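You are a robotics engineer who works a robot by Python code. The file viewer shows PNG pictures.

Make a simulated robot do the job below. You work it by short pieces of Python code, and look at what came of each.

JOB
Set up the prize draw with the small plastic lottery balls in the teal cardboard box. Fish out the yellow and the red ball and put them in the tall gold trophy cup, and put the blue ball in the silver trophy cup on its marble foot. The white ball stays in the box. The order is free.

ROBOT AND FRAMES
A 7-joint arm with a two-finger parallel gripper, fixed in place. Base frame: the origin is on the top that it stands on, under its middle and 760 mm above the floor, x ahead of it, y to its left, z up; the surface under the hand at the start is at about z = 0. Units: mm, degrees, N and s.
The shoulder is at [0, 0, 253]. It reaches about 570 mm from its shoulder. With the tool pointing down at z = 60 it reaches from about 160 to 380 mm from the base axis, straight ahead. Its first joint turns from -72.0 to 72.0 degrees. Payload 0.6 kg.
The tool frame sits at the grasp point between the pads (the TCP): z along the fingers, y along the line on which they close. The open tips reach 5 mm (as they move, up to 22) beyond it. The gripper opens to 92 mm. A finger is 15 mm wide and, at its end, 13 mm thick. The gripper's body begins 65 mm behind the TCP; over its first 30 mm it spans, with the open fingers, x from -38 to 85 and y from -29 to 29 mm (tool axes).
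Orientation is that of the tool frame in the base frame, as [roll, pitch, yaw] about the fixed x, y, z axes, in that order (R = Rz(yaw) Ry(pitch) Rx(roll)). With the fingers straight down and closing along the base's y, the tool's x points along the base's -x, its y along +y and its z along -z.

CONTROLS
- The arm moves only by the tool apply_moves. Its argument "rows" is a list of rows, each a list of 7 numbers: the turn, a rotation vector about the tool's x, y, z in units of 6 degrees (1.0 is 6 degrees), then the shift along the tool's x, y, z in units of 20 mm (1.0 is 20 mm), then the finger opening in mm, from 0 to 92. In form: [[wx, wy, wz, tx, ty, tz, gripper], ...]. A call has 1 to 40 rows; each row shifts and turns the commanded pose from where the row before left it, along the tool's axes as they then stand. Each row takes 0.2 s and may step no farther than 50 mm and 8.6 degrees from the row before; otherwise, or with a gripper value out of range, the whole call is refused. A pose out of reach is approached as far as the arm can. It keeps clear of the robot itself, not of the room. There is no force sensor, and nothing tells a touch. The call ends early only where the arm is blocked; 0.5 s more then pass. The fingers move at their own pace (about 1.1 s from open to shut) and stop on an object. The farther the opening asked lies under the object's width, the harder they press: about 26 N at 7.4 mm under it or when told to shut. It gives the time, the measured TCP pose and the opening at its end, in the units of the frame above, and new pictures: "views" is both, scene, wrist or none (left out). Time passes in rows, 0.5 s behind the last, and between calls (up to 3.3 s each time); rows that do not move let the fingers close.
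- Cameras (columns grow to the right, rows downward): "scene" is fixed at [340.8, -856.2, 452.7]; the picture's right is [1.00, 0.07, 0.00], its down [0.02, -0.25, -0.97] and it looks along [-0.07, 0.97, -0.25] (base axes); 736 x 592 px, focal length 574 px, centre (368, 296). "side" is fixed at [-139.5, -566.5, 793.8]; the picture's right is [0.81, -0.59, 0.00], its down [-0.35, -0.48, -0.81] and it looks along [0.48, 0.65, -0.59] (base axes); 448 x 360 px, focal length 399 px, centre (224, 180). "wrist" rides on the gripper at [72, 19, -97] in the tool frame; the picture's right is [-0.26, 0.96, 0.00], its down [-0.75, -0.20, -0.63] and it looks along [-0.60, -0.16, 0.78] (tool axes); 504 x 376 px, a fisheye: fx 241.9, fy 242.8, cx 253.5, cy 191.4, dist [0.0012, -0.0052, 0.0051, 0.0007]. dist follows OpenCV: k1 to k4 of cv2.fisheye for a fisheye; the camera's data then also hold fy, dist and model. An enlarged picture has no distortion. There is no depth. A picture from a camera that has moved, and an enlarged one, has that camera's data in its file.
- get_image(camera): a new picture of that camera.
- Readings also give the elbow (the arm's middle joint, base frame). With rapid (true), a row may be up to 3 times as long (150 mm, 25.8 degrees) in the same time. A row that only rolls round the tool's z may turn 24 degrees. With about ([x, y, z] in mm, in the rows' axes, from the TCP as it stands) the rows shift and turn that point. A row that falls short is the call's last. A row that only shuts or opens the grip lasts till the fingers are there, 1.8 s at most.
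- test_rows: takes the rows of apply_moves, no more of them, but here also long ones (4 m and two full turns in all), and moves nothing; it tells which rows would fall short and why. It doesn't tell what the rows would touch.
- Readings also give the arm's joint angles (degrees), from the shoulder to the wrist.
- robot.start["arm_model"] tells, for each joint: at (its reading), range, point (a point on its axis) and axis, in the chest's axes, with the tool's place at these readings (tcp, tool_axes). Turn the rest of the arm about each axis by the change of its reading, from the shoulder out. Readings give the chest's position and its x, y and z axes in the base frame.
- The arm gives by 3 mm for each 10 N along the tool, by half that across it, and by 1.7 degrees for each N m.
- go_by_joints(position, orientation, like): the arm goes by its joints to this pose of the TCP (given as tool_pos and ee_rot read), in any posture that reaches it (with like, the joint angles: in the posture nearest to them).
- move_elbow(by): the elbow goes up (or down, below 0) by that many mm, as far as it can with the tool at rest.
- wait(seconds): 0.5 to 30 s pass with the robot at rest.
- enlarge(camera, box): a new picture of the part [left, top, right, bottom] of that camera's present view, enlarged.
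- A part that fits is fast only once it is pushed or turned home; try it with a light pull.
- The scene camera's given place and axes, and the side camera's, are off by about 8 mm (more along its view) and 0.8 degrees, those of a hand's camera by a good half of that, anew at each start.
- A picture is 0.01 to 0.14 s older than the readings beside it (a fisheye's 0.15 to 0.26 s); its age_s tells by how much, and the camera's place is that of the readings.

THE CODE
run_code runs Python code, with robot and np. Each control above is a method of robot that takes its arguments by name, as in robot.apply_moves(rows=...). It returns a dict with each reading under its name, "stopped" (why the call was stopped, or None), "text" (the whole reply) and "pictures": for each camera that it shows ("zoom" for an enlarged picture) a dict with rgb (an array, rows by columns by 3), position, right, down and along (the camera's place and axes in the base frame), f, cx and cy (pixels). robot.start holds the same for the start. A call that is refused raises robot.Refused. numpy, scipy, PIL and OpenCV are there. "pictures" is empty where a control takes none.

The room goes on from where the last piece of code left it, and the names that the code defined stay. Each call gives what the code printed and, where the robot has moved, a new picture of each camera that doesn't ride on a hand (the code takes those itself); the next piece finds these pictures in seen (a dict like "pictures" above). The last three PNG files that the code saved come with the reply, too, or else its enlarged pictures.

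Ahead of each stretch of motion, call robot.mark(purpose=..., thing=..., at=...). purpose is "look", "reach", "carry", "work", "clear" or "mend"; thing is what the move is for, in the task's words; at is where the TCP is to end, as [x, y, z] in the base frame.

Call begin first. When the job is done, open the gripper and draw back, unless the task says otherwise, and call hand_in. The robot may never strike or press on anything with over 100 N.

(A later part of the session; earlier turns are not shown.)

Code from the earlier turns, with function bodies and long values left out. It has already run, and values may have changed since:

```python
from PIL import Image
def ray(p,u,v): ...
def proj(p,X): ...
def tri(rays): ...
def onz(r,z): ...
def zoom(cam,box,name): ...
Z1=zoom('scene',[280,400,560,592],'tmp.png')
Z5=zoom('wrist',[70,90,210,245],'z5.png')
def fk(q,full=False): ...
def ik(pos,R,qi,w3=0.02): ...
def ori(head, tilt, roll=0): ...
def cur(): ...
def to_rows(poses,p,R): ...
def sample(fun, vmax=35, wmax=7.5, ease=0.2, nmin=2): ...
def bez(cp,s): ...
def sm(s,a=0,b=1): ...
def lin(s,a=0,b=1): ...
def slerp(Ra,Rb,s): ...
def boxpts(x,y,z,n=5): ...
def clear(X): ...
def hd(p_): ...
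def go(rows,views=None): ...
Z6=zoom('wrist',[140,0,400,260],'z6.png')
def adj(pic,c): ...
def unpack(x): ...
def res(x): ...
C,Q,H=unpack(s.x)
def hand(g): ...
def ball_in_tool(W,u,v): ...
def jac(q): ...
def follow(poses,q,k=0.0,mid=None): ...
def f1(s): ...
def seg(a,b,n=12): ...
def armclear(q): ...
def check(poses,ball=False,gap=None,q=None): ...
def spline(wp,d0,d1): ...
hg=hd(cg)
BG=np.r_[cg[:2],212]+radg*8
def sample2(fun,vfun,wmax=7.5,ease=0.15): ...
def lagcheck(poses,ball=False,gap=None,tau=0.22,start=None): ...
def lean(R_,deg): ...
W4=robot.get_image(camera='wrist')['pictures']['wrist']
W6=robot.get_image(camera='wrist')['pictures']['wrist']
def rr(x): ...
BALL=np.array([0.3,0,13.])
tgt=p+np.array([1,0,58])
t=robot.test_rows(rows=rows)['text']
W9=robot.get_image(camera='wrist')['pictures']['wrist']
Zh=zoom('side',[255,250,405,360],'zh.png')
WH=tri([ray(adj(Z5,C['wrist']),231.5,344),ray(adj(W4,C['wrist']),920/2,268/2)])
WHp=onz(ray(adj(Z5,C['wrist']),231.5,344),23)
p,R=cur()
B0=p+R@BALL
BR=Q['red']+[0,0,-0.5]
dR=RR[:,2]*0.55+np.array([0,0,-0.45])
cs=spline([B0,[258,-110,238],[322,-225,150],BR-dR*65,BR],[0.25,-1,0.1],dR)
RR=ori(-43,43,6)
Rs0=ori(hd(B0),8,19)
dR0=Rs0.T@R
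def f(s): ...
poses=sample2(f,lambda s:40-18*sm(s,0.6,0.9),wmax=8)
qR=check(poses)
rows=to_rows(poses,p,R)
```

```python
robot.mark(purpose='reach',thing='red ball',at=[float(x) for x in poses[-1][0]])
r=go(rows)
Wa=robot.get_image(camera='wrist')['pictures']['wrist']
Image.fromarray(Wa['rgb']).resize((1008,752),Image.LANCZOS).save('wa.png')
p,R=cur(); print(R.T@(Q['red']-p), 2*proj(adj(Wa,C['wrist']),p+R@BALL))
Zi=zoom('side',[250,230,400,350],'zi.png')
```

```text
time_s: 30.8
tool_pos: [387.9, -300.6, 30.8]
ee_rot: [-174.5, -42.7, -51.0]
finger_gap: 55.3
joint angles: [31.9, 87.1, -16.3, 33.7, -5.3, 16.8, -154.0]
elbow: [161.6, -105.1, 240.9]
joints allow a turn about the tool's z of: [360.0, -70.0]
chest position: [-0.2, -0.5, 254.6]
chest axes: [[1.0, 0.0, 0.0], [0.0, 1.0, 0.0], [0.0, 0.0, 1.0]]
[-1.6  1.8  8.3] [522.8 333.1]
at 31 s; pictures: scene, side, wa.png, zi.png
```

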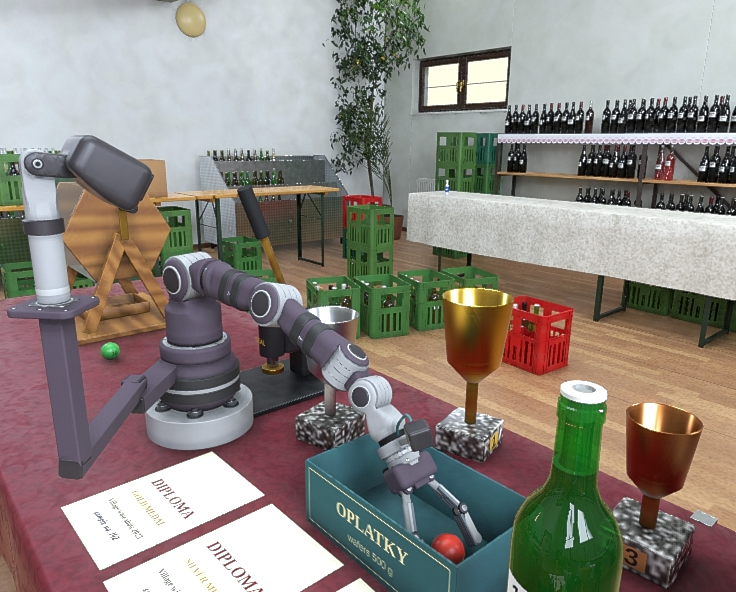

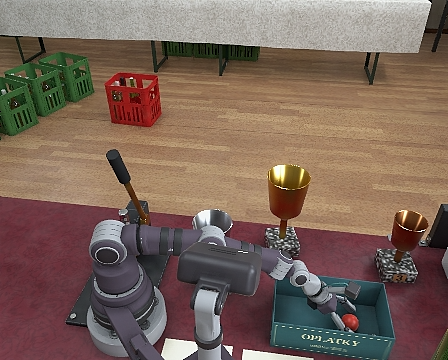

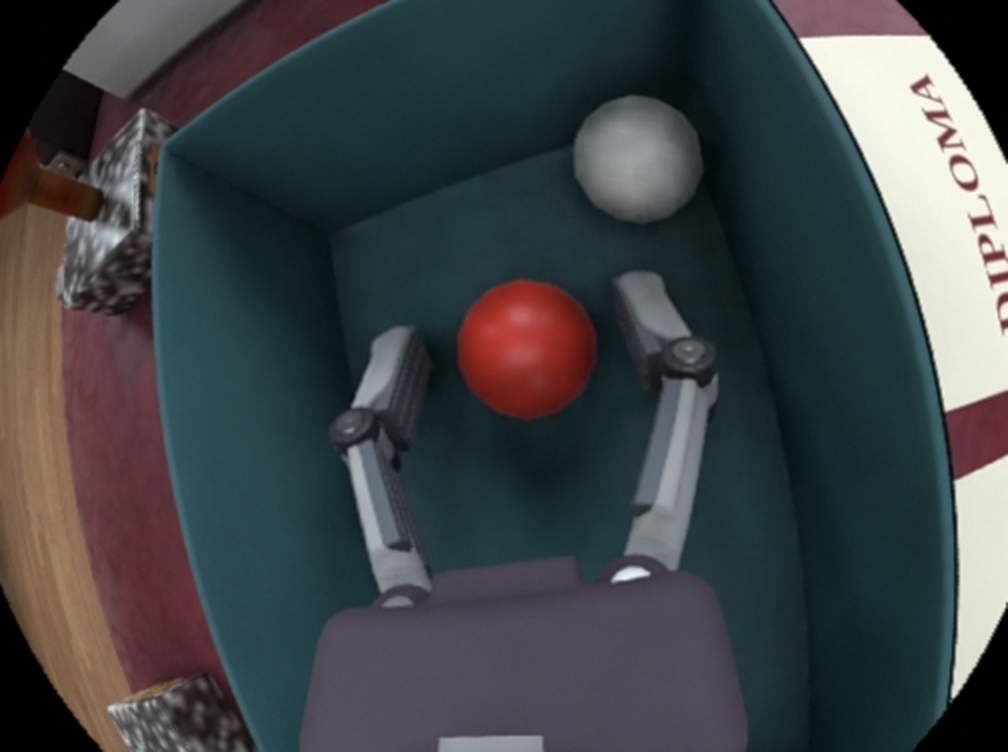

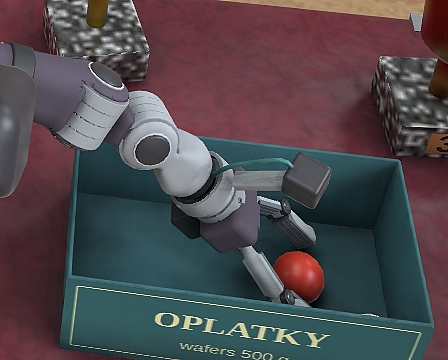

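```python
r=go([[0,0,0,0,0,0,33]])
Wb=robot.get_image(camera='wrist')['pictures']['wrist']
Image.fromarray(Wb['rgb']).resize((1008,752),Image.LANCZOS).save('wb.png')
BALL=np.array([-1.5,0,9.])
p,R=cur(); B0=p+R@BALL
RG=ori(hg,31,7); TG=BG+[0,0,-2]-RG@np.array([0,0,12.]); BGr=TG+RG@BALL
cs=spline([B0,B0+[-16,20,95],[378,-195,238],[400,-88,291],[428,-34,281],[440,-30.5,241],BGr],[-0.15,0.15,1],[0.22,0,-1])
def f(s):
    b=cs(s); a=sm(s,0.1,0.65)
    Rn=ori(hd(b)+(-43-hd(B0))*(1-a),43-5*a-7*sm(s,0.76,0.97),6+a)@slerp(ori(-43,43,6).T@R,np.eye(3),sm(s,0,.3))
    return b-Rn@BALL,Rn,33
poses=sample2(f,lambda s:38-20*sm(s,0.62,0.82)); check(poses,True,38); lagcheck(poses,True,38)
rows=to_rows(poses,p,R); print(robot.test_rows(rows=rows)['text'])
print(np.linalg.norm(np.array(rows)[:,:3],axis=1)*6,np.linalg.norm(np.array(rows)[:,3:6],axis=1)*20)
```

```text
time_s: 31.9
tool_pos: [387.9, -300.6, 30.8]
ee_rot: [-174.5, -42.7, -51.1]
finger_gap: 37.2
joint angles: [31.9, 87.1, -16.3, 33.7, -5.3, 16.8, -154.0]
elbow: [161.6, -105.1, 240.9]
joints allow a turn about the tool's z of: [360.0, -70.0]
chest position: [-0.2, -0.5, 254.6]
chest axes: [[1.0, 0.0, 0.0], [0.0, 1.0, 0.0], [0.0, 0.0, 1.0]]
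0 [ 386.7 -299.5   38.3] 33 [  31.   84.  -19.   39.   -7.   15. -152.] 0.0 {'box': 30, 'floor': 9} arm {'silver': 33, 'box': 59}
1 [ 383.5 -296.7   56.9] 33 [  28.   77.  -21.   48.   -9.   13. -151.] 0.0 {'box': 30, 'floor': 27} arm {'silver': 43}
2 [ 378.  -291.5   86.5] 33 [  26.   68.  -24.   58.  -12.   12. -151.] 0.0 {'box': 32, 'floor': 57} arm {}
3 [ 372.5 -282.4  120.9] 33 [  23.   59.  -27.   65.  -14.   14. -151.] 0.0 {'box': 36} arm {}
4 [ 369.6 -268.3  153.9] 33 [  20.   51.  -30.   70.  -17.   18. -152.] 0.0 {'box': 57} arm {}
5 [ 369.3 -249.4  184.6] 33 [  17.   45.  -32.   72.  -20.   23. -153.] 0.0 {} arm {}
6 [ 370.7 -226.9  212.7] 33 [  14.   39.  -33.   72.  -22.   29. -154.] 0.0 {} arm {}
7 [ 373.1 -201.6  238.3] 33 [  11.   35.  -33.   71.  -25.   35. -154.] 0.0 {} arm {}
8 [ 375.9 -173.9  261.2] 33 [   9.   31.  -33.   68.  -27.   41. -154.] 0.0 {} arm {'handle': 58}
9 [ 380.1 -143.6  280.1] 33 [   6.   29.  -32.   66.  -29.   46. -153.] 0.0 {'gold': 45} arm {'handle': 52}
10 [ 387.3 -112.5  293. ] 33 [   3.   28.  -30.   62.  -31.   50. -151.] 0.0 {'gold': 33} arm {'handle': 48}
11 [395.9 -86.7 299.1] 33 [   1.   29.  -28.   58.  -32.   52. -149.] 0.0 {'gold': 33} arm {'handle': 47}
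12 [404.3 -66.6 301.1] 33 [   1.   31.  -26.   53.  -33.   54. -148.] 0.0 {'gold': 33} arm {'handle': 47}
13 [412.6 -50.3 299.7] 33 [   2.   35.  -21.   46.  -34.   58. -146.] 0.0 {'gold': 34} arm {'handle': 51}
14 [421.1 -37.1 293.3] 33 [   4.   41.  -15.   37.  -33.   64. -146.] 0.0 {'gold': 29} arm {'handle': 56}
15 [428.7 -30.7 279.7] 33 [   5.   47.  -10.   29.  -30.   68. -148.] 0.0 {'gold': 23} arm {}
16 [433.7 -29.9 263.5] 33 [   5.   50.   -9.   26.  -28.   69. -149.] 0.0 {'gold': 17} arm {}
17 [437.  -30.5 246.7] 33 [   5.   52.  -11.   28.  -30.   66. -148.] 0.0 {'gold': 13} arm {}
18 [439.1 -30.7 232.5] 33 [   4.   52.  -15.   32.  -33.   61. -145.] 0.0 {'gold': 10} arm {}
19 [440.6 -30.6 223.7] 33 [   3.   53.  -18.   34.  -34.   58. -144.] 0.0 {'gold': 9} arm {}
20 [441.3 -30.6 220.3] 33 [   3.   53.  -19.   34.  -35.   57. -143.] 0.0 {'gold': 8} arm {}
lagged min {'box': 30.4, 'floor': 2.1, 'gold': 8.3, 'silver': 111.8, 'bottle': 137.0}
every row is in reach
[0.  0.  0.1 0.8 1.9 2.9 3.6 4.  4.3 4.6 4.6 3.8 3.  2.5 2.5 2.1 1.5 1.
 0.2 0.  0. ] [ 7.6 19.1 30.5 36.  36.  36.  36.  36.  36.  36.  34.4 27.9 21.9 18.3
 17.  16.8 17.  17.1 14.4  8.9  3.5]
at 32 s; pictures: scene, side, wb.png
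```

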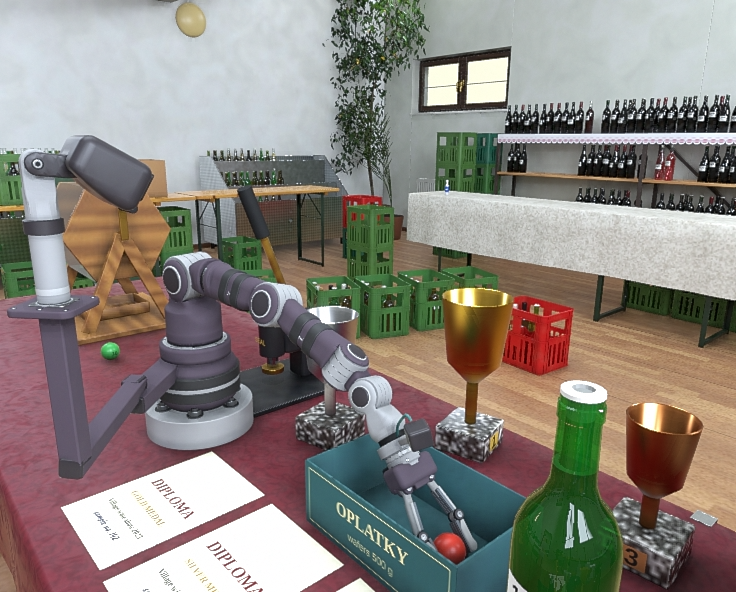

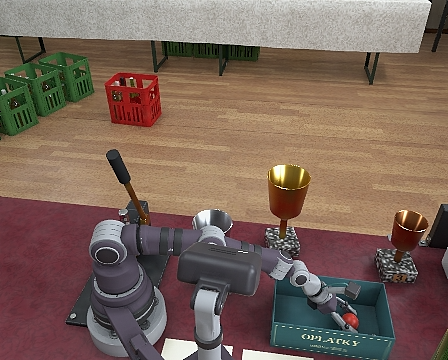

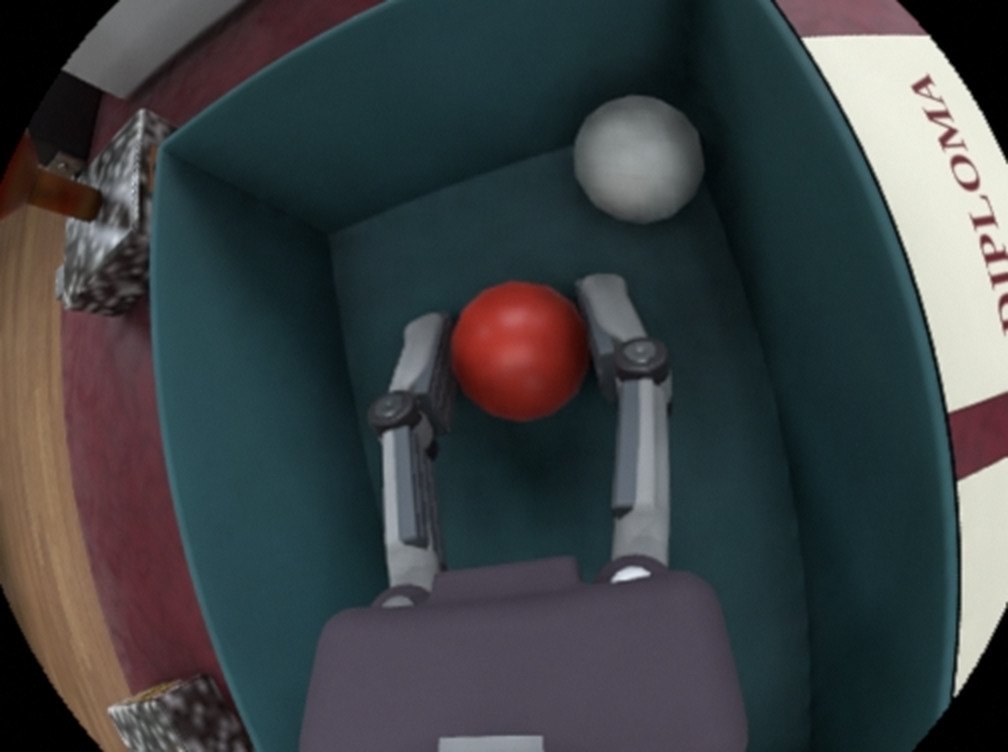

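```python
robot.mark(purpose='carry',thing='red ball',at=[float(x) for x in poses[-1][0]])
r=go(rows)
Wc=robot.get_image(camera='wrist')['pictures']['wrist']
Image.fromarray(Wc['rgb']).resize((1008,752),Image.LANCZOS).save('wc.png')
p,R=cur(); print(clear(hand(45)@R.T+p))
Zj=zoom('scene',[390,200,560,360],'zj.png')
```

```text
time_s: 36.5
tool_pos: [440.4, -32.0, 220.8]
ee_rot: [-176.1, -30.7, -11.9]
finger_gap: 37.2
joint angles: [2.0, 50.0, -13.9, 40.5, -23.1, 56.7, -154.1]
elbow: [156.4, -10.0, 358.9]
joints allow a turn about the tool's z of: [360.0, -40.0]
chest position: [-0.2, -0.5, 254.6]
chest axes: [[1.0, 0.0, 0.0], [0.0, 1.0, 0.0], [0.0, 0.0, 1.0]]
{'box': np.float64(175.88586334552437), 'floor': np.float64(193.95594934427046), 'gold': np.float64(4.567501814219706), 'silver': np.float64(119.054401400878), 'bottle': np.float64(379.10637342247827)}
at 37 s; pictures: scene, side, wc.png, zj.png
```

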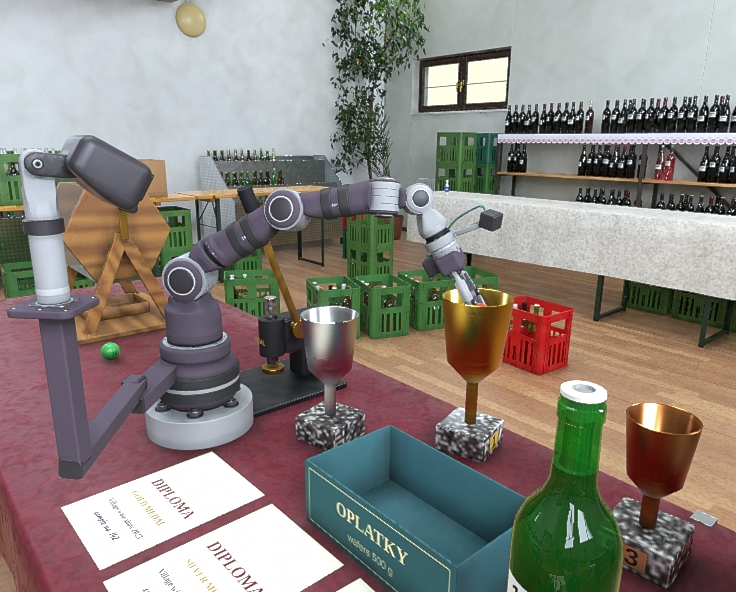

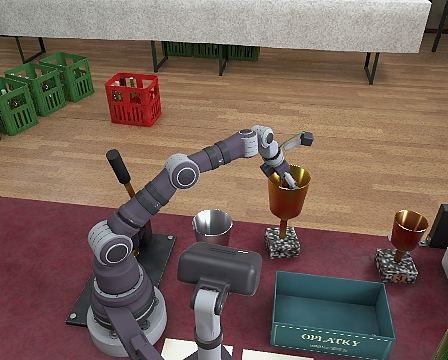

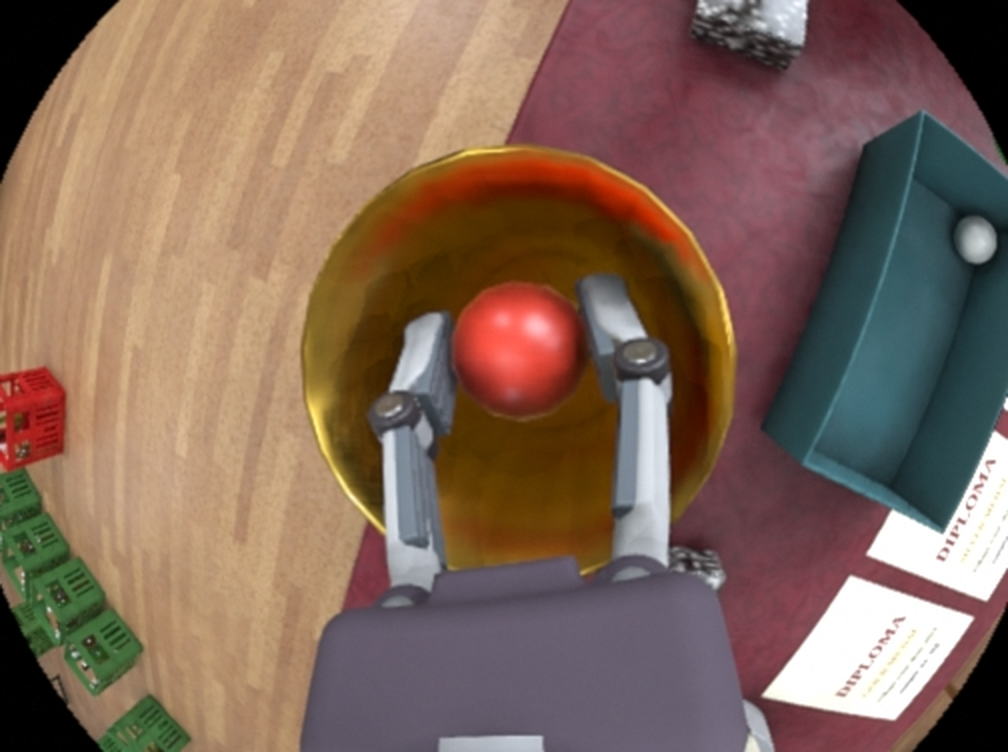

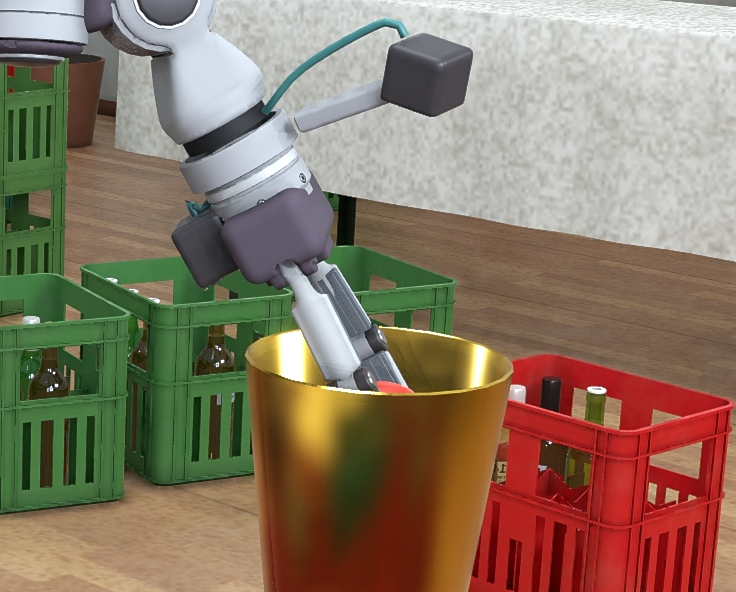

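```python
p,R=cur()
end=np.array([388,-31,345.]); Re=lean(R,6)
def f(s):
    x=bez([p,p+[-6,1,55],end],s)
    return x,slerp(R,Re,sm(s,0.15,0.8)),(45 if x[2]<300 else 92)
poses=sample2(f,lambda s:22+10*s,ease=0.22); check(poses); lagcheck(poses)
rows=[[0,0,0,0,0,0,45],[0,0,0,0,0,0,45]]+to_rows(poses,p,R); t=robot.test_rows(rows=rows)['text']; print(t); assert 'every row' in t
robot.mark(purpose='clear',thing='red ball',at=[float(x) for x in end])
r=go(rows)
Wd=robot.get_image(camera='wrist')['pictures']['wrist']
Image.fromarray(Wd['rgb']).resize((1008,752),Image.LANCZOS).save('wd.png')
u,v=proj(adj(Wd,C['wrist']),[440,-30,170]); Zk=zoom('wrist',[int(u-60),int(v-60),int(u+60),int(v+60)],'zk.png')
Zl=zoom('scene',[280,270,530,470],'zl.png')
```

```text
0 [439.4 -31.9 228.3] 45 [   3.   50.  -13.   38.  -25.   59. -153.] 0.0 {'gold': 5} arm {'handle': 59}
1 [435.3 -31.6 247.5] 45 [   4.   49.  -11.   33.  -25.   64. -152.] 0.0 {'gold': 10} arm {}
2 [428.4 -31.3 269.1] 45 [   3.   44.  -13.   36.  -28.   64. -150.] 0.0 {'gold': 14} arm {'handle': 57}
3 [418.9 -31.2 291.4] 45 [   1.   38.  -18.   42.  -32.   61. -147.] 0.0 {'gold': 28} arm {'handle': 51}
4 [407.  -31.1 314.3] 92 [   1.   34.  -19.   43.  -34.   63. -146.] 0.0 {} arm {'handle': 47}
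5 [393.8 -31.  336.2] 92 [   4.   31.  -14.   39.  -35.   70. -145.] 0.0 {} arm {'handle': 49}
6 [388. -31. 345.] 92 [   5.   31.  -11.   37.  -35.   72. -144.] 0.0 {} arm {'handle': 50}
lagged min {'box': 176.1, 'floor': 194.3, 'gold': 4.6, 'silver': 119.2, 'bottle': 366.6}
every row is in reach
time_s: 39.3
tool_pos: [388.8, -30.0, 342.4]
ee_rot: [-175.7, -36.6, -12.4]
finger_gap: 91.9
joint angles: [3.2, 28.5, -11.6, 42.5, -28.3, 70.2, -150.5]
elbow: [109.3, -9.2, 409.1]
joints allow a turn about the tool's z of: [360.0, -40.0]
chest position: [-0.2, -0.5, 254.6]
chest axes: [[1.0, 0.0, 0.0], [0.0, 1.0, 0.0], [0.0, 0.0, 1.0]]
at 39 s; pictures: scene, side, wd.png, zk.png, zl.png
```

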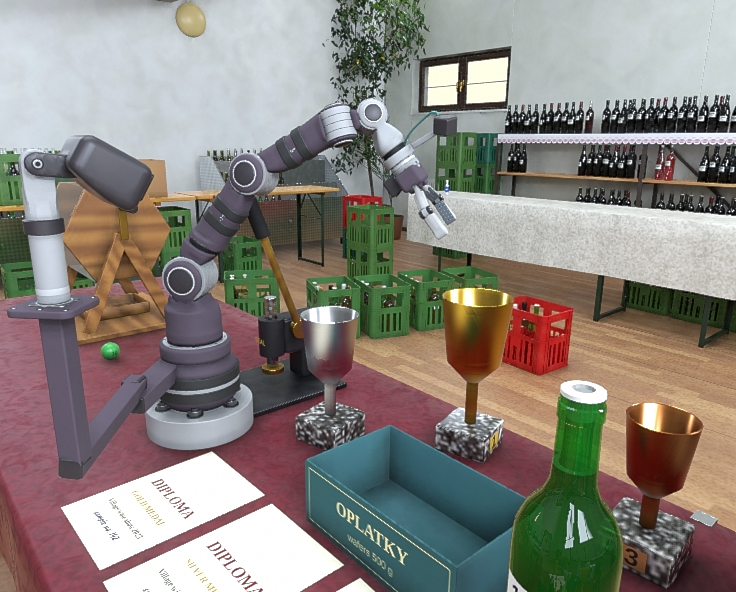

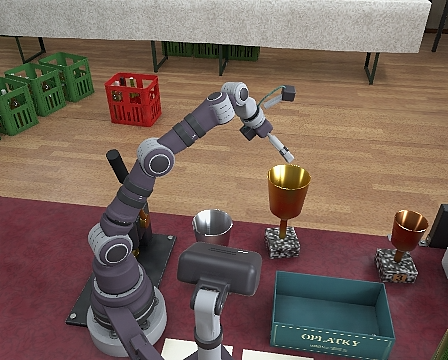

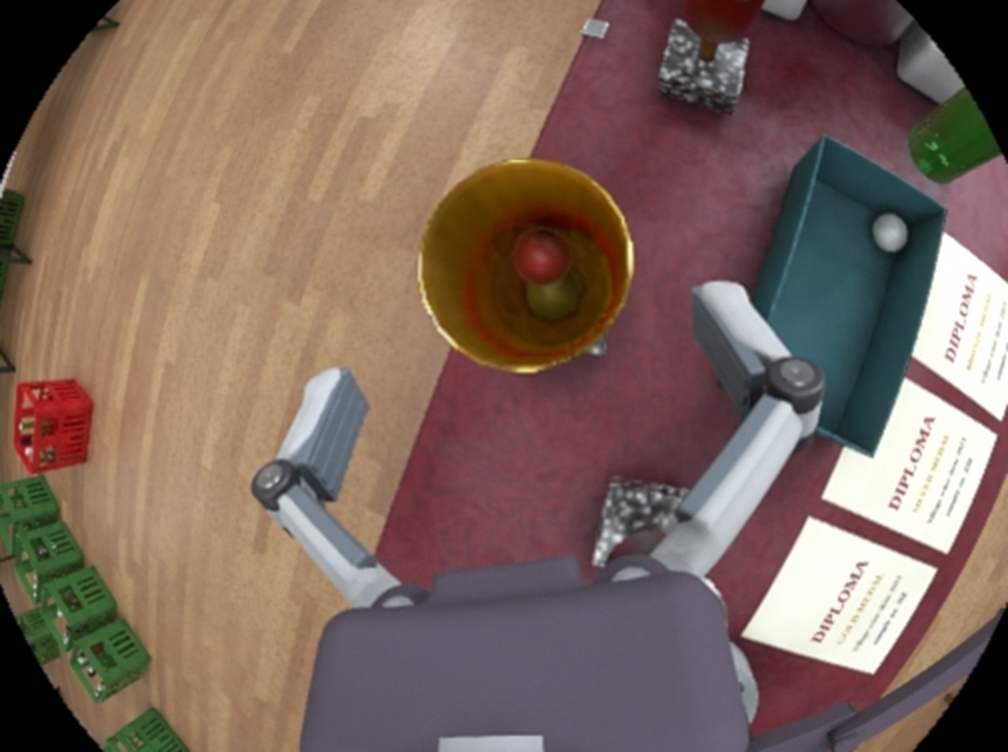

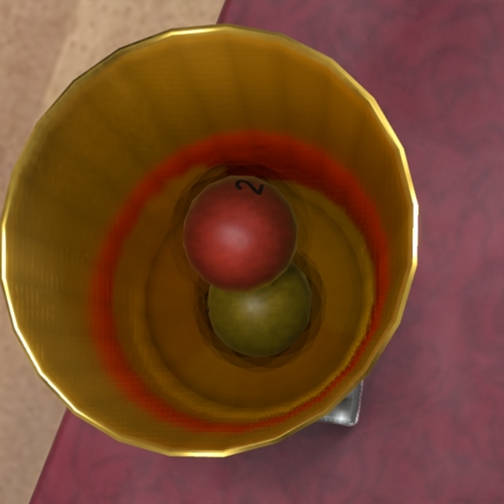

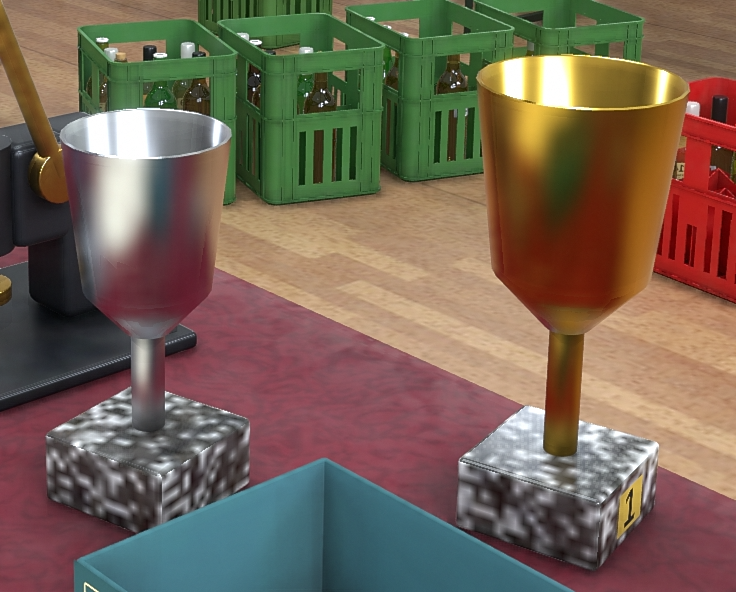

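Request:
hand_in()

```text
Handed in.
```

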